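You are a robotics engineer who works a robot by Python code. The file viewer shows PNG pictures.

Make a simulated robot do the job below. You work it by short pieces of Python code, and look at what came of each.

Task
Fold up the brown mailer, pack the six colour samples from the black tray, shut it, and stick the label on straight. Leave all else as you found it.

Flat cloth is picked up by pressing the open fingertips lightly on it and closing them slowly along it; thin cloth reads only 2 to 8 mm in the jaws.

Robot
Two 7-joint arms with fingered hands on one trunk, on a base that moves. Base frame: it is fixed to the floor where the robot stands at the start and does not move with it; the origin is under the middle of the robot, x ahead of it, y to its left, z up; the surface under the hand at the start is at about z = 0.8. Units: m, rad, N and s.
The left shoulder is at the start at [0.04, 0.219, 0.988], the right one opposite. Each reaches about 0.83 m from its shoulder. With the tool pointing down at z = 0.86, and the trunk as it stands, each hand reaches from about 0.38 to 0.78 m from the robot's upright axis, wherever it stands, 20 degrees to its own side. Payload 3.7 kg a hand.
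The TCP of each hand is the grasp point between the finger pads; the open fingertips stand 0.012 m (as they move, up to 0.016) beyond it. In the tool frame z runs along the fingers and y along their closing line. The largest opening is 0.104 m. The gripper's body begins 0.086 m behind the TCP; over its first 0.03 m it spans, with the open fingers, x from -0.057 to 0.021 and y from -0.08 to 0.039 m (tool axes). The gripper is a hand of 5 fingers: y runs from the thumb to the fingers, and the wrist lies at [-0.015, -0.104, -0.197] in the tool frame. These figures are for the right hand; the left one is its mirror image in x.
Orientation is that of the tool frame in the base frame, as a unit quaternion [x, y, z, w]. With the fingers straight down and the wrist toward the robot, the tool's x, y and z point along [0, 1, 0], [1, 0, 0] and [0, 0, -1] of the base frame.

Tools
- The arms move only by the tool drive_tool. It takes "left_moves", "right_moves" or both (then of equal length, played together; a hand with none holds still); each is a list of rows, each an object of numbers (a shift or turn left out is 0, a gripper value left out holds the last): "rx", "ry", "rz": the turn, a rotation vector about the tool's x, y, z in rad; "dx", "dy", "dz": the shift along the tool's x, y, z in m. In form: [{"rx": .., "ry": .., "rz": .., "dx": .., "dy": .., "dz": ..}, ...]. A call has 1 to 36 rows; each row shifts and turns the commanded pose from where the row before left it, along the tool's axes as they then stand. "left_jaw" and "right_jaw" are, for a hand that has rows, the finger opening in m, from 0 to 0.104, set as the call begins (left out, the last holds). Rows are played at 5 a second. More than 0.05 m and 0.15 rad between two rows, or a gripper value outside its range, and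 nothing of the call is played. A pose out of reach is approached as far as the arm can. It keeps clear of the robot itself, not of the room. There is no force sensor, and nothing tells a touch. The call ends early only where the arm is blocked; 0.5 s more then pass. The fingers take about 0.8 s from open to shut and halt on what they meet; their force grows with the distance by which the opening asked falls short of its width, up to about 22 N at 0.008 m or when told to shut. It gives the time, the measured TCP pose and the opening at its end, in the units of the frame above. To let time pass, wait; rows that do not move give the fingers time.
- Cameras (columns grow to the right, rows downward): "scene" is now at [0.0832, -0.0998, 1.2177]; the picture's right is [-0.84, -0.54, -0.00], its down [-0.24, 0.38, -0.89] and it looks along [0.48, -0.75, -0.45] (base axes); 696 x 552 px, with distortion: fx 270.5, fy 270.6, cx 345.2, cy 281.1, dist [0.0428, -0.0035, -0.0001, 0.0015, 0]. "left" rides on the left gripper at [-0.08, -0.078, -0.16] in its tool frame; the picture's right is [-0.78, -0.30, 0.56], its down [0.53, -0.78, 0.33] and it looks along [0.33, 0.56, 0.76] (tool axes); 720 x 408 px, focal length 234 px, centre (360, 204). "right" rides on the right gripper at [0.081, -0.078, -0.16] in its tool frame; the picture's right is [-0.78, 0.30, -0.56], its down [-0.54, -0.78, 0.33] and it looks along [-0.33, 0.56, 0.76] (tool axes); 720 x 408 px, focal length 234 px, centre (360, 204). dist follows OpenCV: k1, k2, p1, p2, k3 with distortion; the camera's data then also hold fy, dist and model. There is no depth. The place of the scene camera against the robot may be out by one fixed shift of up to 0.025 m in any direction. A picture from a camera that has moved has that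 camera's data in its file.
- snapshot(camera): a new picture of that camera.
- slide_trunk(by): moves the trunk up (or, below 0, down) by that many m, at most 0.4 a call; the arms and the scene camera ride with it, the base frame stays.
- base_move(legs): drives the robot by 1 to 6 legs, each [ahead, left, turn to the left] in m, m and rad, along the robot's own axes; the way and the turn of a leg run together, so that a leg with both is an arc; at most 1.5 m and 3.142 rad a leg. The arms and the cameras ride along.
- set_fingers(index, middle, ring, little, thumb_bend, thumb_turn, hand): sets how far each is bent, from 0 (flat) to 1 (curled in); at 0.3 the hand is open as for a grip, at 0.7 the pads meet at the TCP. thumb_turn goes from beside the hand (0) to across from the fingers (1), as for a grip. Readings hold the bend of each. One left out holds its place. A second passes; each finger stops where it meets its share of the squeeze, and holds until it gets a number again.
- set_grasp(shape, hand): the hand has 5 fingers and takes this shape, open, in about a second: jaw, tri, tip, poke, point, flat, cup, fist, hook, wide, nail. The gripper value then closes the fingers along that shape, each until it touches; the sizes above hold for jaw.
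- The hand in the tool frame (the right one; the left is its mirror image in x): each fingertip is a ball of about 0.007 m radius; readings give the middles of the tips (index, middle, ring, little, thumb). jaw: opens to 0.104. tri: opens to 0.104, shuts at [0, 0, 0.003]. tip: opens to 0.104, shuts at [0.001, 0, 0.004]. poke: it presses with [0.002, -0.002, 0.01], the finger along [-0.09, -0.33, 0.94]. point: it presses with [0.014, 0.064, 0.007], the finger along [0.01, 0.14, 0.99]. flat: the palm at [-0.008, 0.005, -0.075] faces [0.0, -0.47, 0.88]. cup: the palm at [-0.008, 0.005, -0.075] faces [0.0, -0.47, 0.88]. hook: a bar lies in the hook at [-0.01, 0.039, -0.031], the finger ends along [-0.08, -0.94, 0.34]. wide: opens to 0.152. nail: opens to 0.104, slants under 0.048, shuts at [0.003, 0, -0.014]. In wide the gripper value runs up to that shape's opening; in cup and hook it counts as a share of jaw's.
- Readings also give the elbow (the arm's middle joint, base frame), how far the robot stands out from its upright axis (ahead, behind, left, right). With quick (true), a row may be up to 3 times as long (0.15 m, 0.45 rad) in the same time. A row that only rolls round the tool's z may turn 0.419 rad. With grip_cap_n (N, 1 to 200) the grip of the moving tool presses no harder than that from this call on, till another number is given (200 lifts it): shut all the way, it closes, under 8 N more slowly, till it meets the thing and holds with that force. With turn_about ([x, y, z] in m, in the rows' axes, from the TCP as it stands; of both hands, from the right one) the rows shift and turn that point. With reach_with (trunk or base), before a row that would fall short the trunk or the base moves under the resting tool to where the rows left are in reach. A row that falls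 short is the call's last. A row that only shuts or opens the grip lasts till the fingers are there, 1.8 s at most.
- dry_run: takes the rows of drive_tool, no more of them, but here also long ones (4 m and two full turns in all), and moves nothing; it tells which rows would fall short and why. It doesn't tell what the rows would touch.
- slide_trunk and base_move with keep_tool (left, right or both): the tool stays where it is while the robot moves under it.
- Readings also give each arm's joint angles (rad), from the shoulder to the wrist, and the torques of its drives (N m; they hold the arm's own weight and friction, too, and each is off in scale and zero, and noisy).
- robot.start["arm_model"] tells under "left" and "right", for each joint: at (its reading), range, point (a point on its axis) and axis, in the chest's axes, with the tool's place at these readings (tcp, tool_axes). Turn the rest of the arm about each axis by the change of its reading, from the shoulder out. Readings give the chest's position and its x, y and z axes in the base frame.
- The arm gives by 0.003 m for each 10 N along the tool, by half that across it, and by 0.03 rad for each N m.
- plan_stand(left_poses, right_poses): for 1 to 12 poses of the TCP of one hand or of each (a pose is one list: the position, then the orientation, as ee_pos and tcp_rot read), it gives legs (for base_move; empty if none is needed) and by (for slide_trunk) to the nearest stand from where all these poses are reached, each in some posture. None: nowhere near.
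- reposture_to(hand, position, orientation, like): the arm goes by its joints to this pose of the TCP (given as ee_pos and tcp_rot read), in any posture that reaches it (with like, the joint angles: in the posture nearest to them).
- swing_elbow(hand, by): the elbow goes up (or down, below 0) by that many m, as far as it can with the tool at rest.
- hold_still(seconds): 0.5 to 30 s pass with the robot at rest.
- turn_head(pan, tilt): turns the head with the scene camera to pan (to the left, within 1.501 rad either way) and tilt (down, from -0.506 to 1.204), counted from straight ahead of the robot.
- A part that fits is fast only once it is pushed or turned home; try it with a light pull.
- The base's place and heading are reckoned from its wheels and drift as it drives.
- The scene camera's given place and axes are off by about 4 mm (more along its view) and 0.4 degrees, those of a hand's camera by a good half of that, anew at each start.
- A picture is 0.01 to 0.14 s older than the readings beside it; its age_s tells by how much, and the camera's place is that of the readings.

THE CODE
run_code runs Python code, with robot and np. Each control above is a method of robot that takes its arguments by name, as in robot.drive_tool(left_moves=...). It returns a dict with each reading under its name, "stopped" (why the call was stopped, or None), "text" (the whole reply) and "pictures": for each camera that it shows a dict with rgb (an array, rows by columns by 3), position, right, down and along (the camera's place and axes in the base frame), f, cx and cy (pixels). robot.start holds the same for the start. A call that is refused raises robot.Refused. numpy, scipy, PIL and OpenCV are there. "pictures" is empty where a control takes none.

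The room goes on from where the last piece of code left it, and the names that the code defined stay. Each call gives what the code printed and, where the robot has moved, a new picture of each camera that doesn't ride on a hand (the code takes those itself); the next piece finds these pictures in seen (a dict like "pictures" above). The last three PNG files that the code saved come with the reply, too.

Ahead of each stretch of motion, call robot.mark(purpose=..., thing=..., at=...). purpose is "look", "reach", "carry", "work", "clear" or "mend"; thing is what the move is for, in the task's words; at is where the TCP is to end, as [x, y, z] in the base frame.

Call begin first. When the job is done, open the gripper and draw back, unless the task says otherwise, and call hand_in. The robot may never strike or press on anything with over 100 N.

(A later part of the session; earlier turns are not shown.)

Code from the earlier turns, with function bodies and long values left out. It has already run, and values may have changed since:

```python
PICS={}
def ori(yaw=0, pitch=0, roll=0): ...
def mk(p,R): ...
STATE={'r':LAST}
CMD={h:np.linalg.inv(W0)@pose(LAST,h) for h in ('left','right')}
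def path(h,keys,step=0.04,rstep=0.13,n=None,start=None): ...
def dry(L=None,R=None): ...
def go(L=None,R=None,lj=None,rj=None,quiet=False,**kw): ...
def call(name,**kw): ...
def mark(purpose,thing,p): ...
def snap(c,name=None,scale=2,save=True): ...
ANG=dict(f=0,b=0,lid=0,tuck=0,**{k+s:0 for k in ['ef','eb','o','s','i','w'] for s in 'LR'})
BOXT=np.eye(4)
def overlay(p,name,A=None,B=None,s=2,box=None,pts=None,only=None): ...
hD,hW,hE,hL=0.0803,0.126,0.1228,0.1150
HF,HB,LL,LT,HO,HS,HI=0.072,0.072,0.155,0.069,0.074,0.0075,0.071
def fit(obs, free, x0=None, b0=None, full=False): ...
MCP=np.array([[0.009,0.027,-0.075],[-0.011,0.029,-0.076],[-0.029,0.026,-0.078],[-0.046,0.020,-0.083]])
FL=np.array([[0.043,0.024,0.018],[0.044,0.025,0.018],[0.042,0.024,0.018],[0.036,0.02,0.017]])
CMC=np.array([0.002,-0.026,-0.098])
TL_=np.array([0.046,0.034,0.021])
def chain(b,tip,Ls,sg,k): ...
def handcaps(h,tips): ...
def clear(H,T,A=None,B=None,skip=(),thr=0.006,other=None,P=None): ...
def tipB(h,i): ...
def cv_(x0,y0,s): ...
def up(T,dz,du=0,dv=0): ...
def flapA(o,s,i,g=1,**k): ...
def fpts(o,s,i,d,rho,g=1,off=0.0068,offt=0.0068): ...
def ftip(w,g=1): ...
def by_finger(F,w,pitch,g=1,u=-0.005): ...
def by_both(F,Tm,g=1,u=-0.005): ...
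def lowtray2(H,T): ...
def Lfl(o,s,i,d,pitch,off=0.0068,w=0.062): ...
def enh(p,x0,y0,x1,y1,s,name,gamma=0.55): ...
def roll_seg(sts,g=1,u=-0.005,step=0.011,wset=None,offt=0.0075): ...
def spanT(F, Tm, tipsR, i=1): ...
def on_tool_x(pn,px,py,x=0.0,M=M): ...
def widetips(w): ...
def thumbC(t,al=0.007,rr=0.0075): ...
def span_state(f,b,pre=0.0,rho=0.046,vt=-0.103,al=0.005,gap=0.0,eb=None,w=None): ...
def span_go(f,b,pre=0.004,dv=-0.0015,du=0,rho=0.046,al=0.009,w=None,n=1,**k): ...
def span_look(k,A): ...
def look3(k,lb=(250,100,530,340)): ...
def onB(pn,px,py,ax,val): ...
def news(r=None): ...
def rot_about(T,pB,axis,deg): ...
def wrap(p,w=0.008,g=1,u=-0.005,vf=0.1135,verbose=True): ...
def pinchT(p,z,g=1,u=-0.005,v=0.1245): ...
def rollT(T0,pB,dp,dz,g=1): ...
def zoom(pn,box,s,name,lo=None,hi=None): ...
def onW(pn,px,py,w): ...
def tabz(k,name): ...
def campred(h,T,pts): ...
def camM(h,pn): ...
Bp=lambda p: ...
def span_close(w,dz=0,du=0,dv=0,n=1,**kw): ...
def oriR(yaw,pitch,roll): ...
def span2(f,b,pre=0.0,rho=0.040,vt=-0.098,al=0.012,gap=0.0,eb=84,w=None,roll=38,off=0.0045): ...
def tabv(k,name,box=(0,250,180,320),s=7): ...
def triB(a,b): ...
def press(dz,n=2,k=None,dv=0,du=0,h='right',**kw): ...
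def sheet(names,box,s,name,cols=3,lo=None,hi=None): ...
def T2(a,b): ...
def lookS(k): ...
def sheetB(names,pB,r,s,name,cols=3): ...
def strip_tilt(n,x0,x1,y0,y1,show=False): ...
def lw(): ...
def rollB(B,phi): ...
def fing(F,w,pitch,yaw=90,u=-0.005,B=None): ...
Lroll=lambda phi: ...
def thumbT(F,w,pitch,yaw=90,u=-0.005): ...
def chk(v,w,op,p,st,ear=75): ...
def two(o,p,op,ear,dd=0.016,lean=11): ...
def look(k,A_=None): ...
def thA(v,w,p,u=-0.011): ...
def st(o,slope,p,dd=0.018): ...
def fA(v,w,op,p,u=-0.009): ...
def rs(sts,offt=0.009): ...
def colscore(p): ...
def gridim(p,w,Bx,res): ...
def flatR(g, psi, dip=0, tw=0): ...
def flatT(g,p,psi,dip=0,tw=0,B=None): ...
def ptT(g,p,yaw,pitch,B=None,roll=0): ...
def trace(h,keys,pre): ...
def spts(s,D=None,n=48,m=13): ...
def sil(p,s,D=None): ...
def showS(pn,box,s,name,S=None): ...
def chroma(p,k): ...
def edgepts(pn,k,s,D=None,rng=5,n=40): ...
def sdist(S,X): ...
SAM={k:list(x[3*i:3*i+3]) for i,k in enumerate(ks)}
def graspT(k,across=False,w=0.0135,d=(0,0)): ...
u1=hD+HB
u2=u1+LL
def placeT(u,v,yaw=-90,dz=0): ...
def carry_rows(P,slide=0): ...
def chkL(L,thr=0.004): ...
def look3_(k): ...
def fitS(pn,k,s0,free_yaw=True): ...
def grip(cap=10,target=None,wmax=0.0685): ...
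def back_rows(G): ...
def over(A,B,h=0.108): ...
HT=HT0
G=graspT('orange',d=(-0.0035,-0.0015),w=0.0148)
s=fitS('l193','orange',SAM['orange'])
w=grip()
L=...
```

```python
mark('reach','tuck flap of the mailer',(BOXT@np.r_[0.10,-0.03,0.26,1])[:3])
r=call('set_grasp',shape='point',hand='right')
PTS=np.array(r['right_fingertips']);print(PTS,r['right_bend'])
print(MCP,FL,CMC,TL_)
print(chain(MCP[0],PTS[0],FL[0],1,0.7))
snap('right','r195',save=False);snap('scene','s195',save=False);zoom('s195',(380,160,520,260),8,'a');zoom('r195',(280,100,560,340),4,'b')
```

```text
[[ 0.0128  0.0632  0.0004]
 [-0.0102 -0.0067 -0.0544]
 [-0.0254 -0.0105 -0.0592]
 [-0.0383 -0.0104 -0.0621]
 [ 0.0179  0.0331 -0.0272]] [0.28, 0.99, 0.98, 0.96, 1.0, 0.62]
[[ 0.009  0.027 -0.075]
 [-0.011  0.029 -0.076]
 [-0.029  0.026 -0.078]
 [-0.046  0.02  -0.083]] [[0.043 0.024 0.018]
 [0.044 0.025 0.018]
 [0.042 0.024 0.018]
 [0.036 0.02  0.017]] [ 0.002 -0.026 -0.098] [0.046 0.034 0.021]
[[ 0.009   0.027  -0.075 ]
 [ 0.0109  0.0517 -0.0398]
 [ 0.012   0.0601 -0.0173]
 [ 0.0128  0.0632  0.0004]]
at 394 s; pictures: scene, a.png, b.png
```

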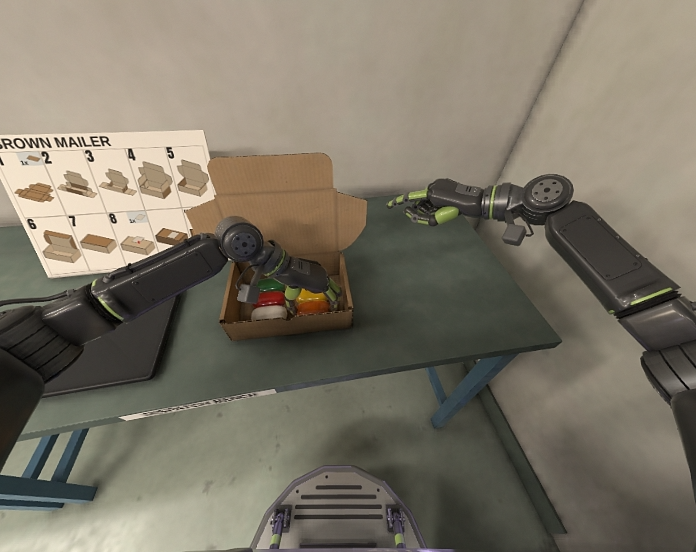

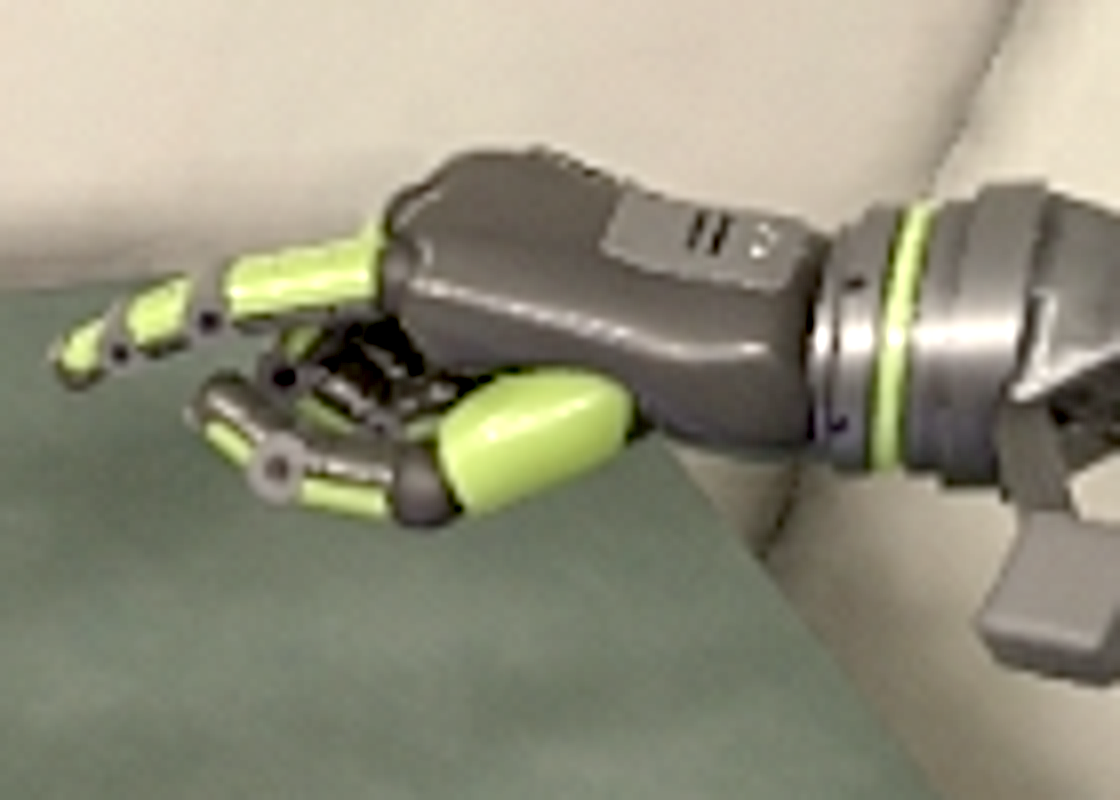

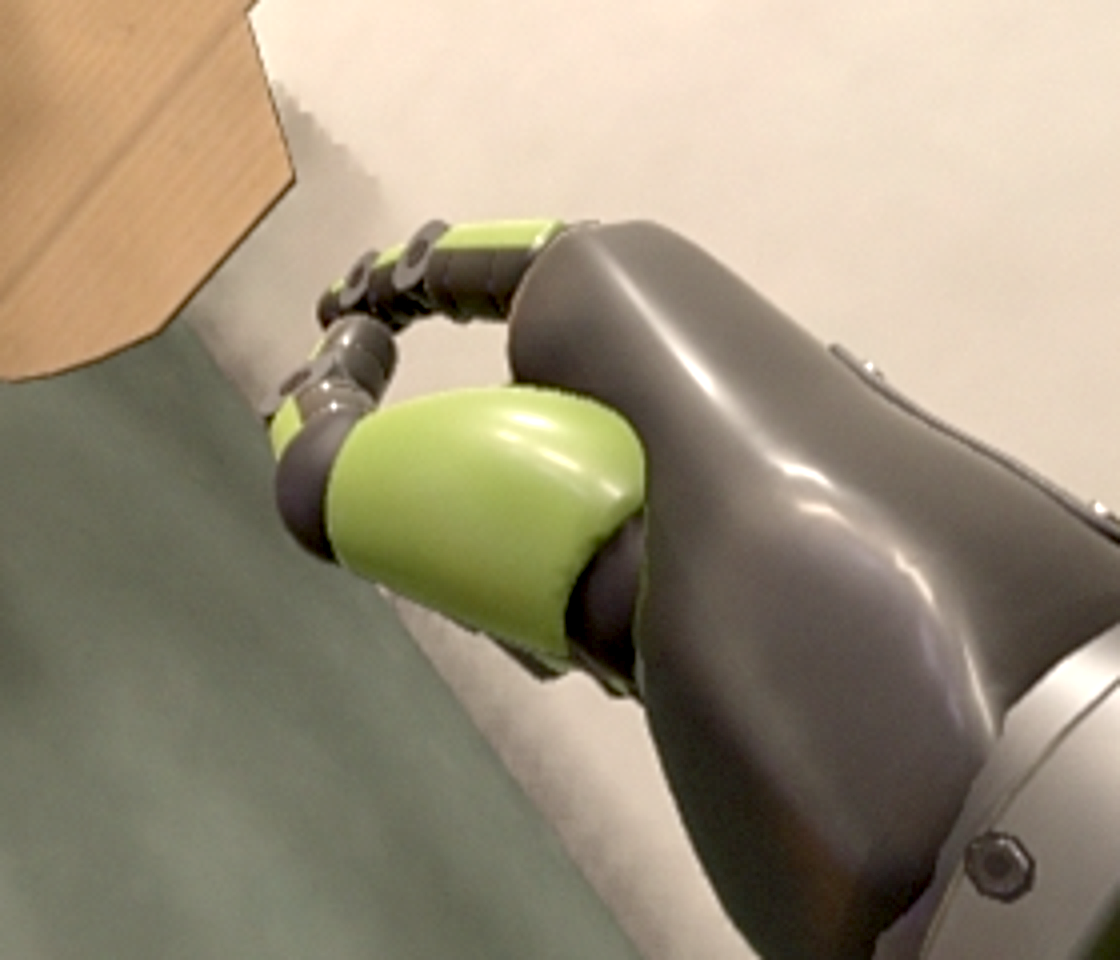

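```python
PT=PTS[0].copy();HP={'right':handcaps('right',PTS),'left':handcaps('left',PTS*[-1,1,1])}
rad=np.radians
def LH():return np.array([hD+HB*np.cos(rad(ANG['b'])),0,0.0015+HB*np.sin(rad(ANG['b']))])
def ldir(phi):return np.array([-np.cos(rad(phi)),0,np.sin(rad(phi))])
def A_(phi,tuck=None,w=None):
    d={'lid':180-ANG['b']-phi}
    if tuck is not None:d['tuck']=tuck
    if w is not None:d['wL']=d['wR']=w
    return d
def tuck_tip(phi,th,dip=20,oh=0.014):
    H=LH()+LL*ldir(phi);e=phi-th;td=ldir(e);on=ldir(e+90)
    if e>dip:
        f=np.array([np.cos(rad(dip)),0,-np.sin(rad(dip))]);n=np.array([np.sin(rad(dip)),0,np.cos(rad(dip))])
        return H+LT*td+0.0015*on+oh*f+0.0072*n
    return H+(LT-oh-0.007*rad(dip-e))*td+0.0087*on
PHI0=180-ANG['b']-ANG['lid'];print(PHI0)
st=[(PHI0,0),(92,6),(89,16),(88,28),(88,42),(88,56),(88,70),(88,84),(88,96),(88,106)]
VT=-0.02
RT=[ptT(-1,tuck_tip(p,t)+[0,VT,0],10,60) for p,t in st]
for T,(p,t) in zip(RT,st):print(p,t,tuck_tip(p,t).round(4),clear(HP['right'],T,A_(p,t),thr=0.008))
Rpre=up(RT[0],0.02,0.006)
R=path('right',[up(CMD['right'],0.05,-0.04,0.0),up(Rpre,0.0,-0.03,-0.11),up(Rpre,0.005,-0.01,-0.03),Rpre],step=0.045,rstep=0.14)
print([clear(HP['right'],T,thr=0.015) for T in R])
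def wing_tip(g,phi,th,psi,dip=35,oh=0.018,a=0.100):
    l=ldir(phi);n=ldir(phi-90);vv=np.array([0,g,0]);d=n*np.sin(rad(th))+vv*np.cos(rad(th));on=-n*np.cos(rad(th))+vv*np.sin(rad(th))
    H=LH()+a*l+hL*vv;x=th+psi-90
    if x<0:
        f=-n*np.cos(rad(psi))-vv*np.sin(rad(psi));o=-n*np.sin(rad(psi))+vv*np.cos(rad(psi))
        return H+0.064*d+0.0015*on+oh*f+0.0075*o
    return H+(0.064-oh-0.007*rad(x))*d+0.0087*on
sw=[(PHI0,0,30),(91,6,30),(88,16,30),(88,28,30),(91,42,32),(94,56,35),(96,70,39),(96,84,43),(95,95,45)]
for p,t,ps in sw:
    T=ptT(1,wing_tip(1,p,t,ps),-ps,45);print(p,t,ps,wing_tip(1,p,t,ps).round(4),clear(HP['left'],T,A_(p,48,t),thr=0.008))
```

```text
94.85565413813129
94.85565413813129 0 [0.1201 0.     0.2984] {'i1-tuck': -3, 'i2-tuck': -2}
92 6 [0.1018 0.     0.2992] {'i1-tuck': -3, 'i2-tuck': -2}
89 16 [0.0782 0.     0.2968] {'i1-tuck': -3, 'i2-tuck': -2}
88 28 [0.0611 0.     0.2908] {'i1-tuck': -3, 'i2-tuck': -2}
88 42 [0.0474 0.     0.281 ] {'i1-tuck': -3, 'i2-tuck': -2}
88 56 [0.0366 0.     0.2681] {'i1-tuck': -3, 'i2-tuck': -2}
88 70 [0.0293 0.     0.2535] {'i1-tuck': -3, 'i2-tuck': -3}
88 84 [0.0263 0.     0.2407] {'i1-tuck': 1, 'i2-tuck': -3}
88 96 [0.0264 0.     0.2297] {'i1-tuck': 4, 'i2-tuck': -3}
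88 106 [0.0281 0.     0.221 ] {'i1-tuck': 7, 'i2-tuck': -3}
[{}, {}, {}, {}, {}, {}, {}, {}, {}, {}, {'m0-tuck': 11, 'm1-tuck': 12, 'r0-tuck': 15, 't2-tuck': 11}]
94.85565413813129 0 30 [0.1133 0.1765 0.1713] {'i1-wL': -2, 'i2-wL': 0}
91 6 30 [0.1    0.1763 0.1731] {'i1-wL': -1, 'i2-wL': 0}
88 16 30 [0.0837 0.1744 0.1734] {'i1-wL': -1, 'i2-wL': 1}
88 28 30 [0.0712 0.1697 0.173 ] {'i1-wL': -1, 'i2-wL': 1}
91 42 32 [0.0633 0.1604 0.1738] {'i1-wL': -1, 'i2-wL': 0}
94 56 35 [0.058  0.1479 0.1755] {'i1-wL': -2, 'i2-wL': -1}
96 70 39 [0.0567 0.1381 0.1768] {'i1-wL': 2, 'i2-wL': -1}
96 84 43 [0.0544 0.128  0.1771] {'i1-wL': 7, 'i2-wL': -1}
95 95 45 [0.0524 0.1202 0.1766] {'i2-wL': -1}
at 394 s; pictures: none, as the robot has not moved
```

```python
st=[(PHI0,0,35),(91,4,35),(88,14,33),(88,28,28),(88,42,22),(88,56,20),(88,70,20),(88,84,20),(88,96,20),(88,106,20)]
def mkRT():return [ptT(-1,tuck_tip(p,t,dp,0.016)+[0,VT,0.001],10,80-dp) for p,t,dp in st]
RT=mkRT()
print([clear(HP['right'],T,A_(p,t),thr=0.008) for T,(p,t,dp) in zip(RT,st)])
Rpre=up(RT[0],0.012,0.008)
R=path('right',[up(CMD['right'],0.05,-0.035,0.0),up(Rpre,0.01,-0.03,-0.11),up(Rpre,0.015,-0.005,-0.03),Rpre],step=0.045,rstep=0.14)
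print([clear(HP['right'],T,thr=0.012) for T in R])
Lpre=ptT(1,wing_tip(1,PHI0,0,30)+[0.002,0.028,0],-30,45)
A=CMD['left'];K=over(A,Lpre)
L=[A,up(A,0.012)]+path('left',[K(0,0.10,0),mk([0.03,0.12,0.125],ori(-80,8)),mk([0.06,0.28,0.13],ori(-48,32)),up(Lpre,0,-0.03,0.012),Lpre],start=up(A,0.012),step=0.045,rstep=0.14)
n=len(L);R=path('right',[up(CMD['right'],0.05,-0.035,0.0),up(Rpre,0.01,-0.03,-0.11),up(Rpre,0.015,-0.005,-0.03),Rpre],step=0.045,rstep=0.14,n=n-4);R=[CMD['right']]*(n-len(R))+R
print(len(L),len(R),[clear(HT,T,thr=0.012,other=(HP['right'],Tr)) for T,Tr in zip(L,R)])
dry(L+[Lpre]*len(RT),R+RT);
```

```text
[{'i1-tuck': -3, 'i2-tuck': -1}, {'i1-tuck': -3, 'i2-tuck': -1}, {'i1-tuck': -3, 'i2-tuck': -1}, {'i1-tuck': -3, 'i2-tuck': -1}, {'i1-tuck': -3, 'i2-tuck': -1}, {'i1-tuck': -3, 'i2-tuck': -1}, {'i1-tuck': -2, 'i2-tuck': -2}, {'i1-tuck': 2, 'i2-tuck': -2}, {'i1-tuck': 5, 'i2-tuck': -2}, {'i1-tuck': 8, 'i2-tuck': -2}]
[{}, {}, {}, {}, {}, {}, {}, {}, {}, {}, {'i1-tuck': 11, 'm0-tuck': 11, 't2-tuck': 9}]
14 14 [{'i2-base': 5, 'm2-base': 5, 't2-base': 6, 'm1-efR': 11, 'i1-iR': 10, 'i2-iR': 11, 'm0-iR': 10, 'm1-iR': 8, 'm2-iR': 10, 'i2-table': 7, 'm2-table': 6, 't2-table': 7}, {'m1-efR': 11, 'm0-sR': 12, 'i1-iR': 10, 'i2-iR': 11, 'm0-iR': 10, 'm1-iR': 8, 'm2-iR': 10}, {'m2-sR': 11, 'm2-iR': 11}, {}, {}, {}, {}, {}, {}, {}, {}, {}, {}, {}]
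every row is in reach
left fingertips at the last pose, as now bent (base frame): [[0.621, -0.309, 0.952], [0.634, -0.296, 0.952], [0.588, -0.227, 0.969], [0.594, -0.216, 0.972], [0.587, -0.262, 0.895]]
right fingertips at the last pose, as now bent (base frame): [[0.485, -0.517, 1.026], [0.4, -0.531, 0.992], [0.393, -0.546, 0.992], [0.389, -0.558, 0.992], [0.447, -0.508, 1.013]]
at 394 s; pictures: scene
```

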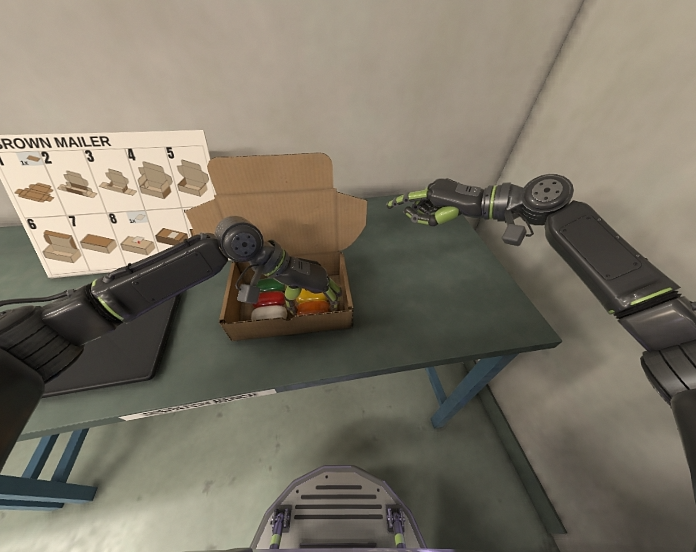

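```python
mark('reach','tuck flap and wing of the mailer lid',Rpre[:3,3])
go(L,R,lj=0.080)
r=call('set_grasp',shape='point',hand='left');print(np.array(r['left_fingertips']))
print(np.round(tipB('right',0)*1e3,1),np.round(tipB('left',0)*1e3,1))
def look4(k,A=None,only=('lid','tuck','wL','wR','f','sL','sR')):
    snap('left',f'l{k}',save=False);snap('right',f'r{k}',save=False);snap('scene',f's{k}',save=False)
    overlay(PICS[f'l{k}'],'a',A=A,s=2,only=only);overlay(PICS[f'r{k}'],'b',A=A,s=2,only=only);overlay(PICS[f's{k}'],'c',A=A,s=4,box=(130,120,460,370),only=only)
look4(196)
```

```text
left pos [0.1505 0.3301 0.1221] err mm [-1.   2.4 -3.3] rot 0.008 w 0.0805 q [ 0.05  0.81  0.18  1.82  1.48 -0.59 -0.6 ] elb [-0.3  0.5  0.1]
   tips [[176.6, 304.6, 153.9], [186.0, 318.8, 152.5], [125.9, 375.1, 156.4], [127.6, 388.2, 159.4], [123.3, 346.4, 86.4]]
right pos [0.1498 0.0468 0.2647] err mm [ 0.1 -2.6  4.4] rot 0.008 w 0.0 q [ 1.14  0.18 -1.04  1.84 -0.01 -1.29  0.99] elb [-0.15 -0.25  0.2 ]
   tips [[192.1, 67.2, 308.8], [106.5, 30.4, 299.7], [101.9, 15.3, 302.3], [100.7, 1.5, 304.5], [149.9, 65.0, 305.2]]
[[-0.0136  0.0651 -0.0005]
 [ 0.0109 -0.0069 -0.0539]
 [ 0.0251 -0.0098 -0.0583]
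 [ 0.0368 -0.01   -0.0627]
 [-0.0189  0.033  -0.027 ]]
[129.9 -21.2 310. ] [114.2 206.3 170.5]
at 400 s; pictures: scene, a.png, b.png, c.png
```

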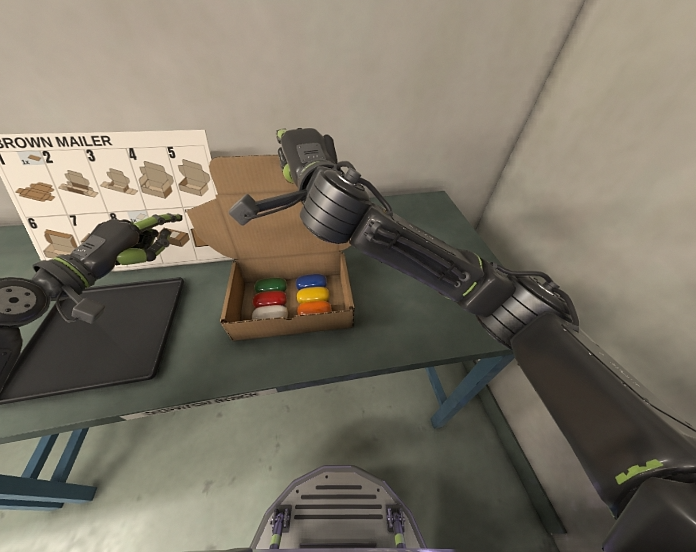

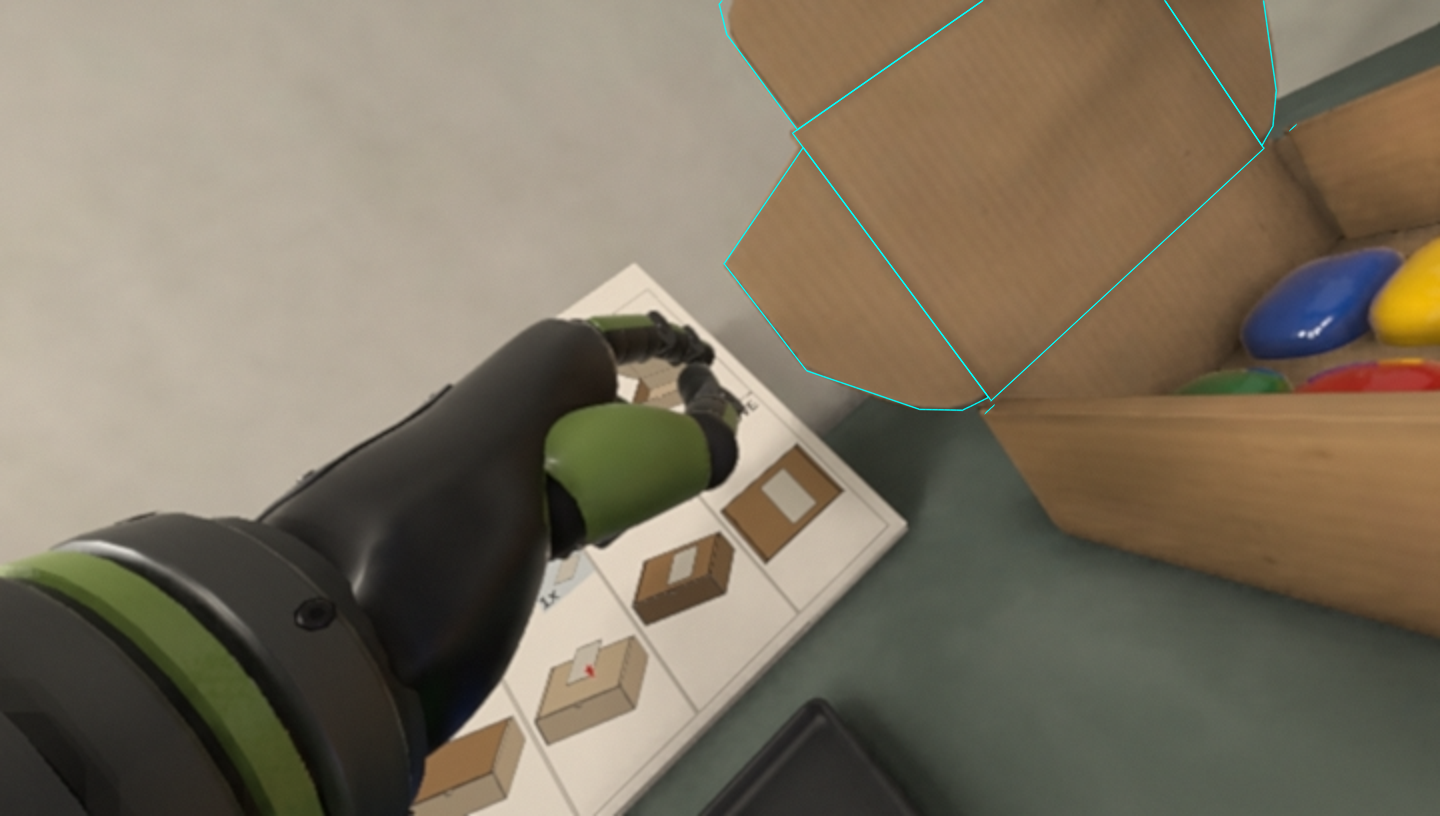

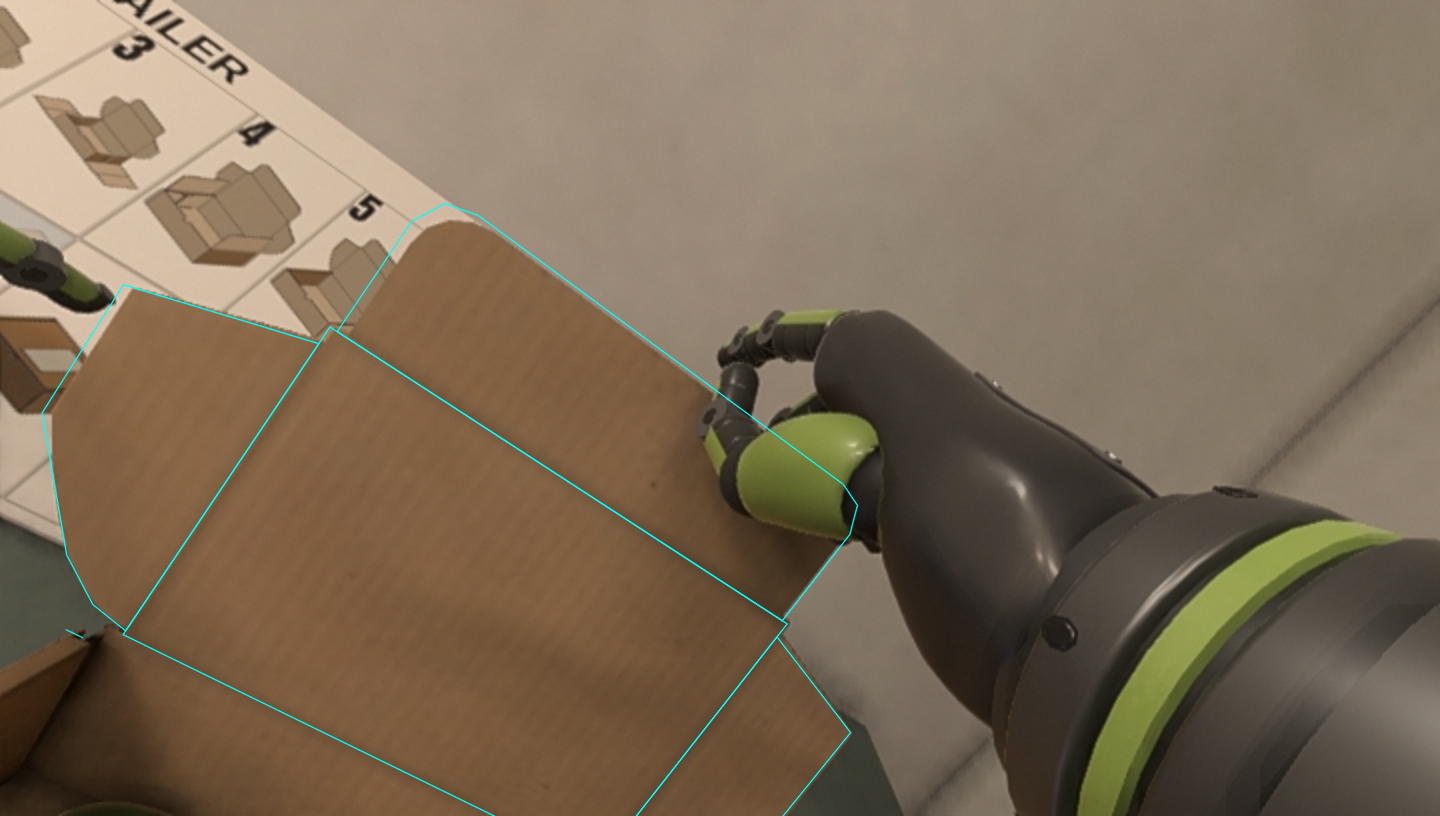

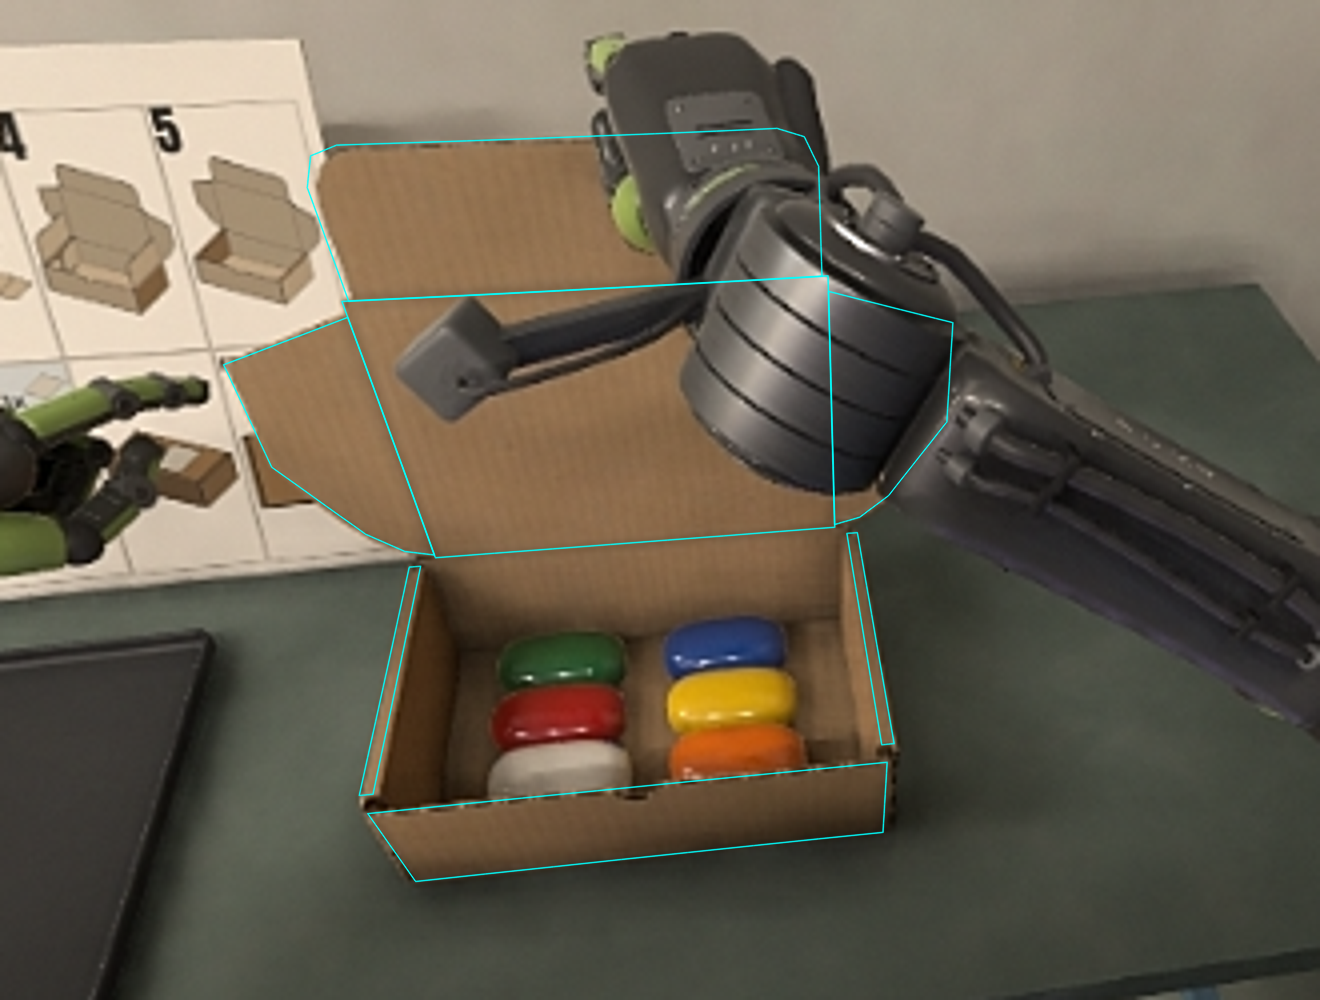

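```python
RT=[up(T,-0.005) for T in mkRT()]
R=path('right',RT[:5],step=0.014,rstep=0.08)
mark('work','tuck flap of the mailer lid',RT[-1][:3,3]);go(R=R)
print(len(R),np.round(tipB('right',0)*1e3,1))
look4(197,A_(88,42))
```

```text
right pos [0.0779 0.0513 0.2275] err mm [-2.4 -1.6  6.7] rot 0.018 w 0.0 q [ 0.92  0.26 -1.21  2.09 -0.5  -1.29  1.17] elb [-0.19 -0.26  0.13]
   tips [[108.1, 69.5, 287.5], [27.7, 33.7, 250.7], [22.7, 18.6, 251.5], [21.1, 4.7, 252.9], [68.5, 67.9, 267.6]]
7 [ 45.7 -21.2 289. ]
at 402 s; pictures: scene, a.png, b.png, c.png
```

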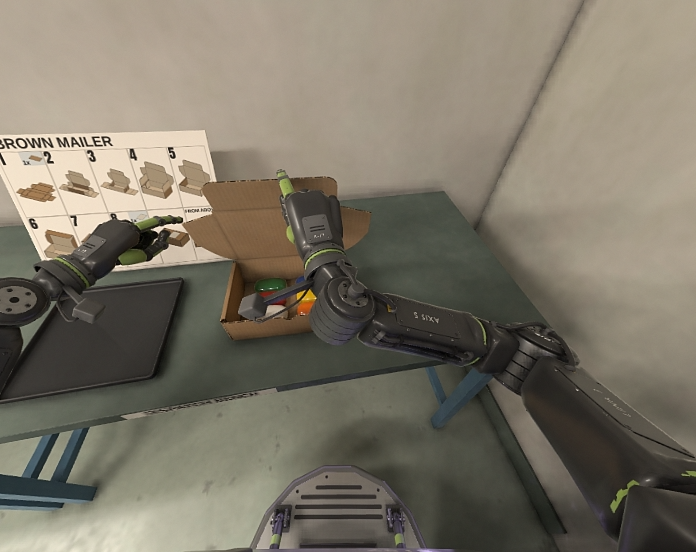

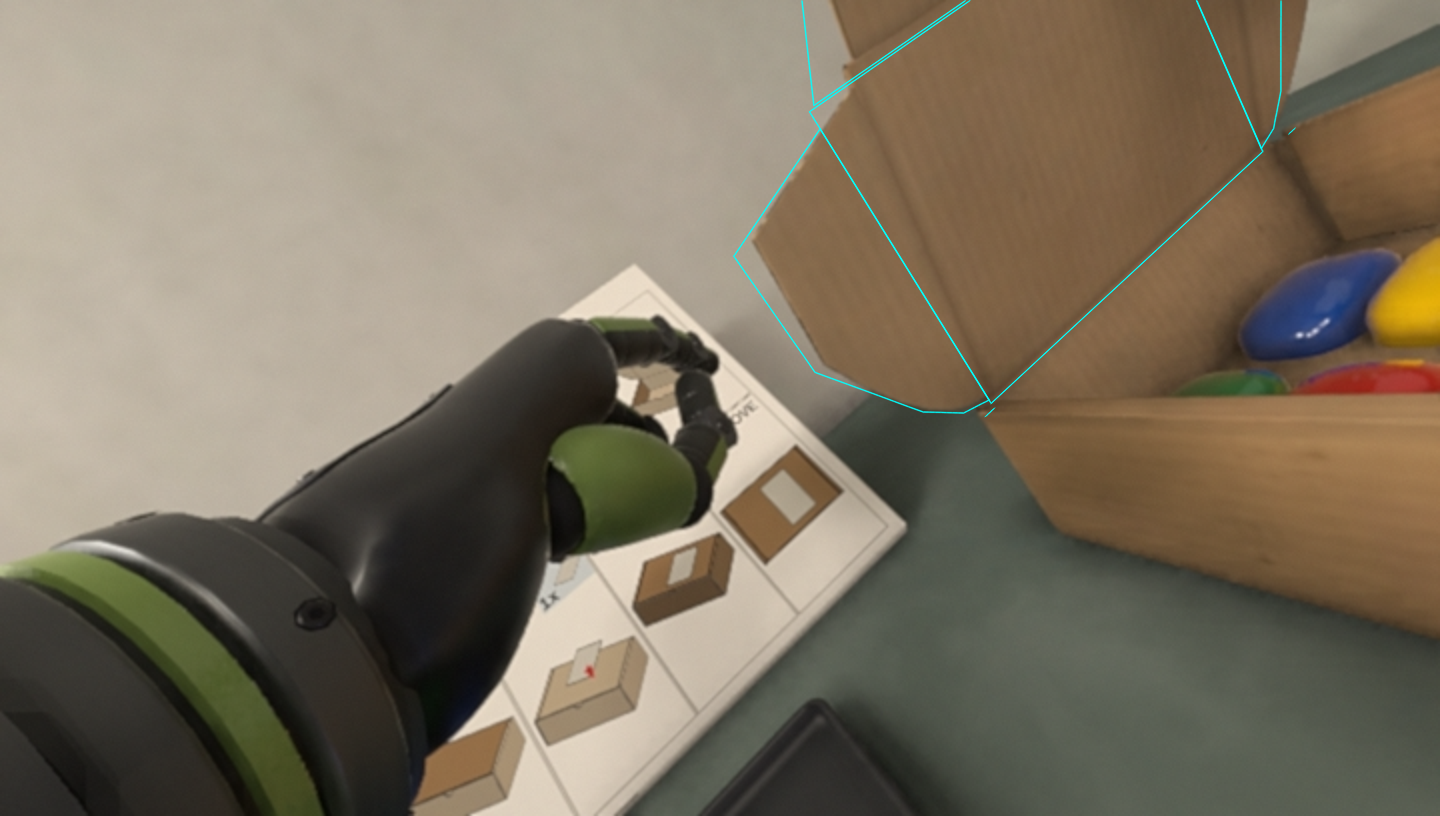

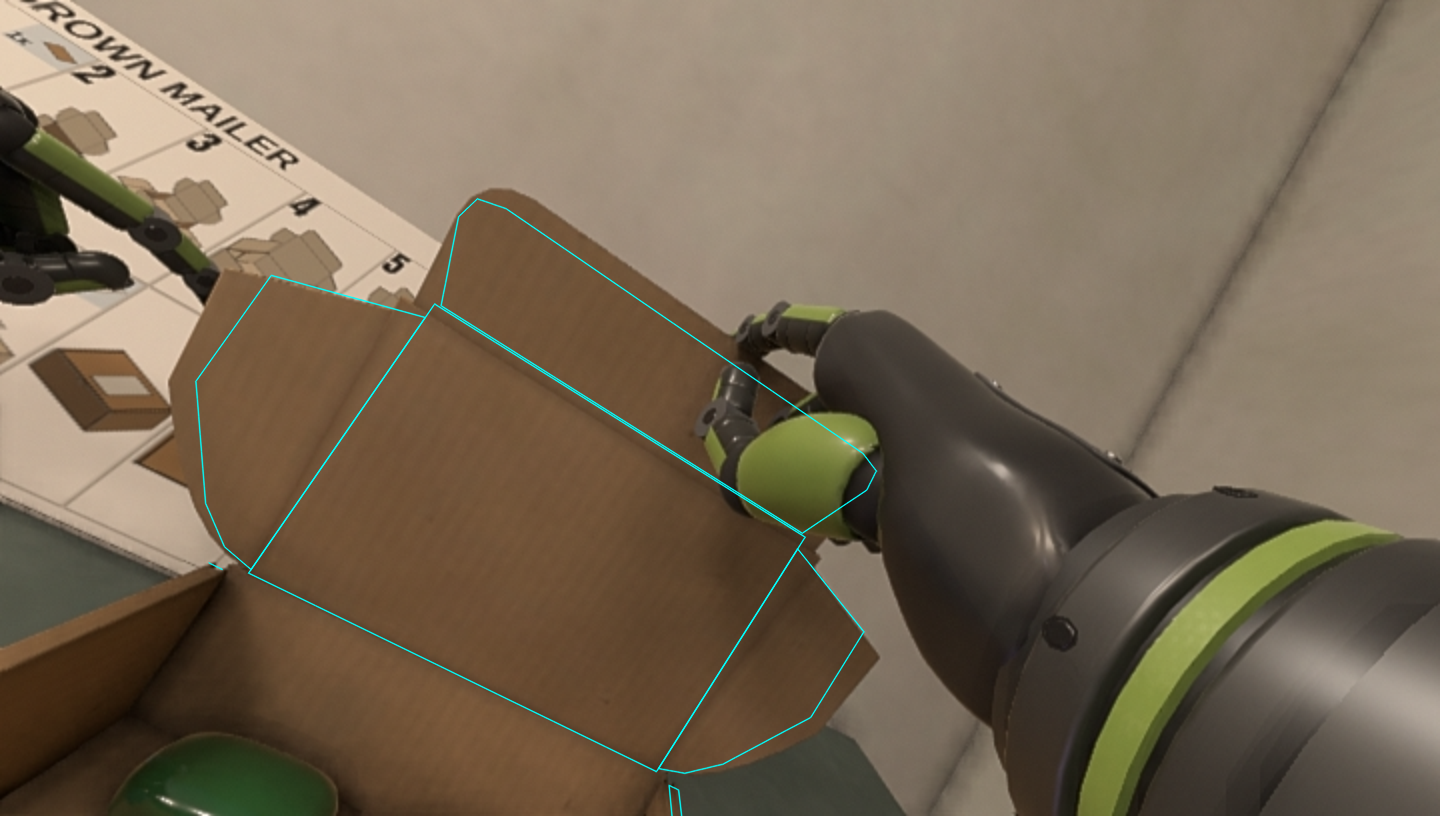

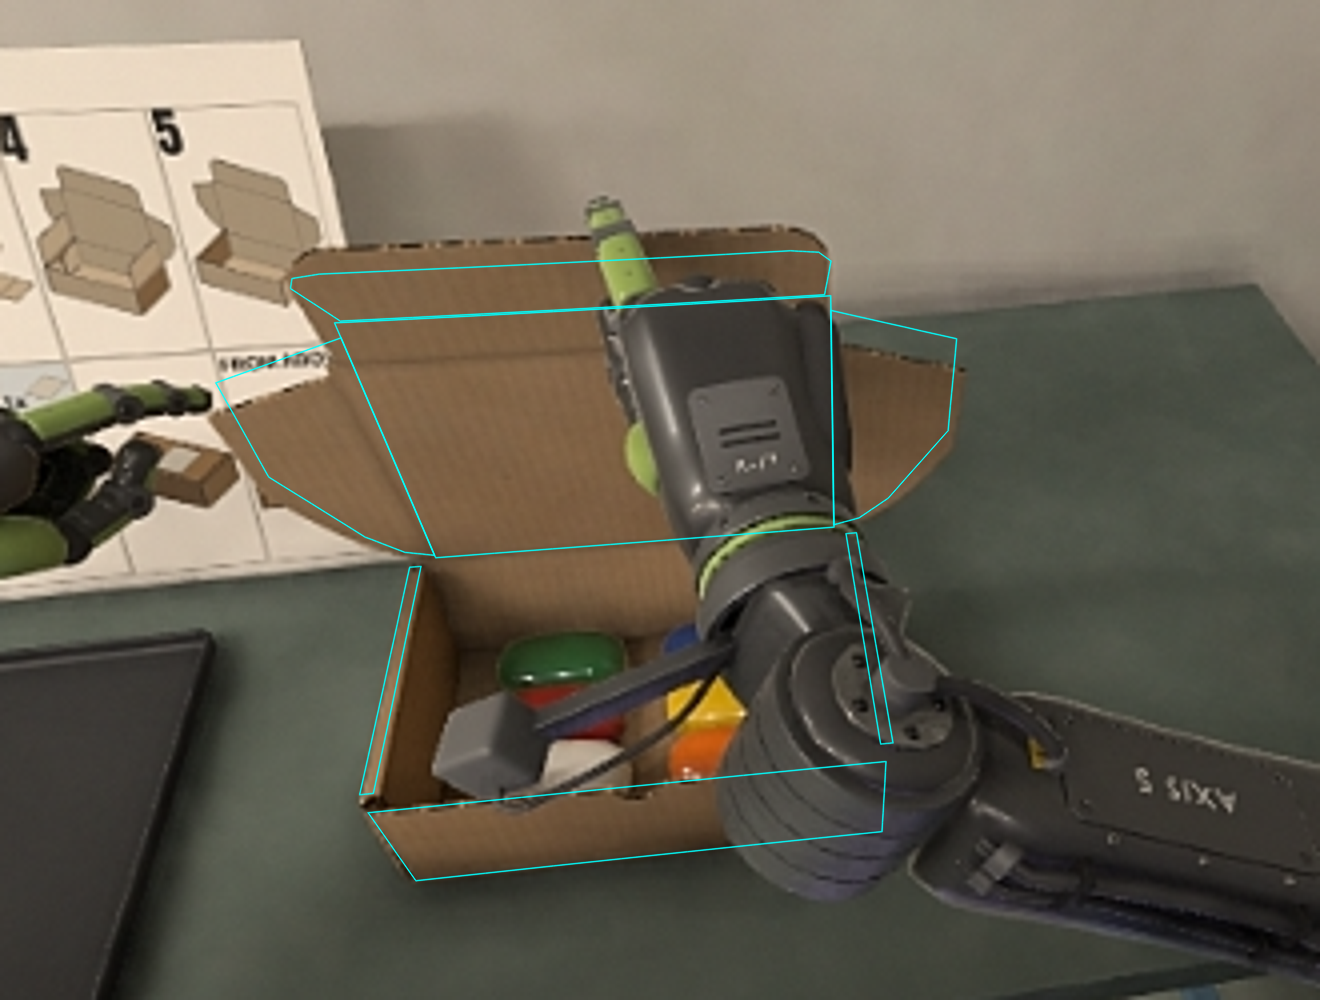

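```python
c=cv_(130,120,4)
obs=[('s197','wL',(u1+0.126,hL+0.064),*c(210,415)),('s197','wR',(u1+0.126,-hL-0.064),*c(966,370)),('s197','lid',(u2,hL),*c(324,362)),
('s197','tuck',((u2+LT,0.09),(u2+LT,-0.09)),*c(400,246)),('s197','tuck',((u2+LT,0.09),(u2+LT,-0.09)),*c(720,232)),
('l197','wL',(u1+0.126,hL+0.064),753,240),('l197','lid',(u2,hL),843,68),('r197','wR',(u1+0.126,-hL-0.064),879,657),('r197','tuck',((u2+LT,0.09),(u2+LT,-0.09)),620,261)]
d=fit(obs,['lid','tuck'],x0={'lid':14,'tuck':15})
print(STATE['r']['right_fingertips'][0],STATE['r']['right_bend'])
ph=180-ANG['b']-d['lid'];print(ph,LH()+LL*ldir(ph)+LT*ldir(ph-d['tuck']))
```

```text
{'lid': 15.4238, 'tuck': 8.6021} res [-1.5  0.  -0.8 -0.6 -0.1  0.2 -0.6 -0.3  0.1  0.7  1.2  1.6  0.8 -0.7
  3. ]
[0.0141, 0.0681, -0.0032] [0.25, 1.0, 1.0, 1.0, 0.99, 0.87]
77.57615878903107 [0.026  0.     0.2892]
at 402 s; pictures: none, as the robot has not moved
```

```python
K1=ptT(-1,[0.0445,VT,0.262],10,57);K2=ptT(-1,[0.031,VT,0.250],10,56)
R=path('right',[K1,K2],step=0.008,rstep=0.08);go(R=R)
print(len(R),np.round(tipB('right',0)*1e3,1),STATE['r']['right_fingertips'][0],STATE['r']['right_bend'])
look4(198,A_(82,45))
```

```text
right pos [0.0592 0.0535 0.2021] err mm [-0.9  0.5  5.8] rot 0.021 w 0.096 q [ 0.86  0.29 -1.25  2.13 -0.54 -1.31  1.19] elb [-0.2  -0.27  0.12]
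   tips [[88.6, 71.8, 245.9], [9.9, 35.6, 226.8], [5.0, 20.4, 227.9], [3.6, 6.5, 229.4], [50.9, 70.2, 242.4]]
5 [ 26.1 -19.4 247.4] [0.0139, 0.054, 0.003] [0.35, 1.0, 1.0, 1.0, 0.99, 0.87]
at 404 s; pictures: scene, a.png, b.png, c.png
```

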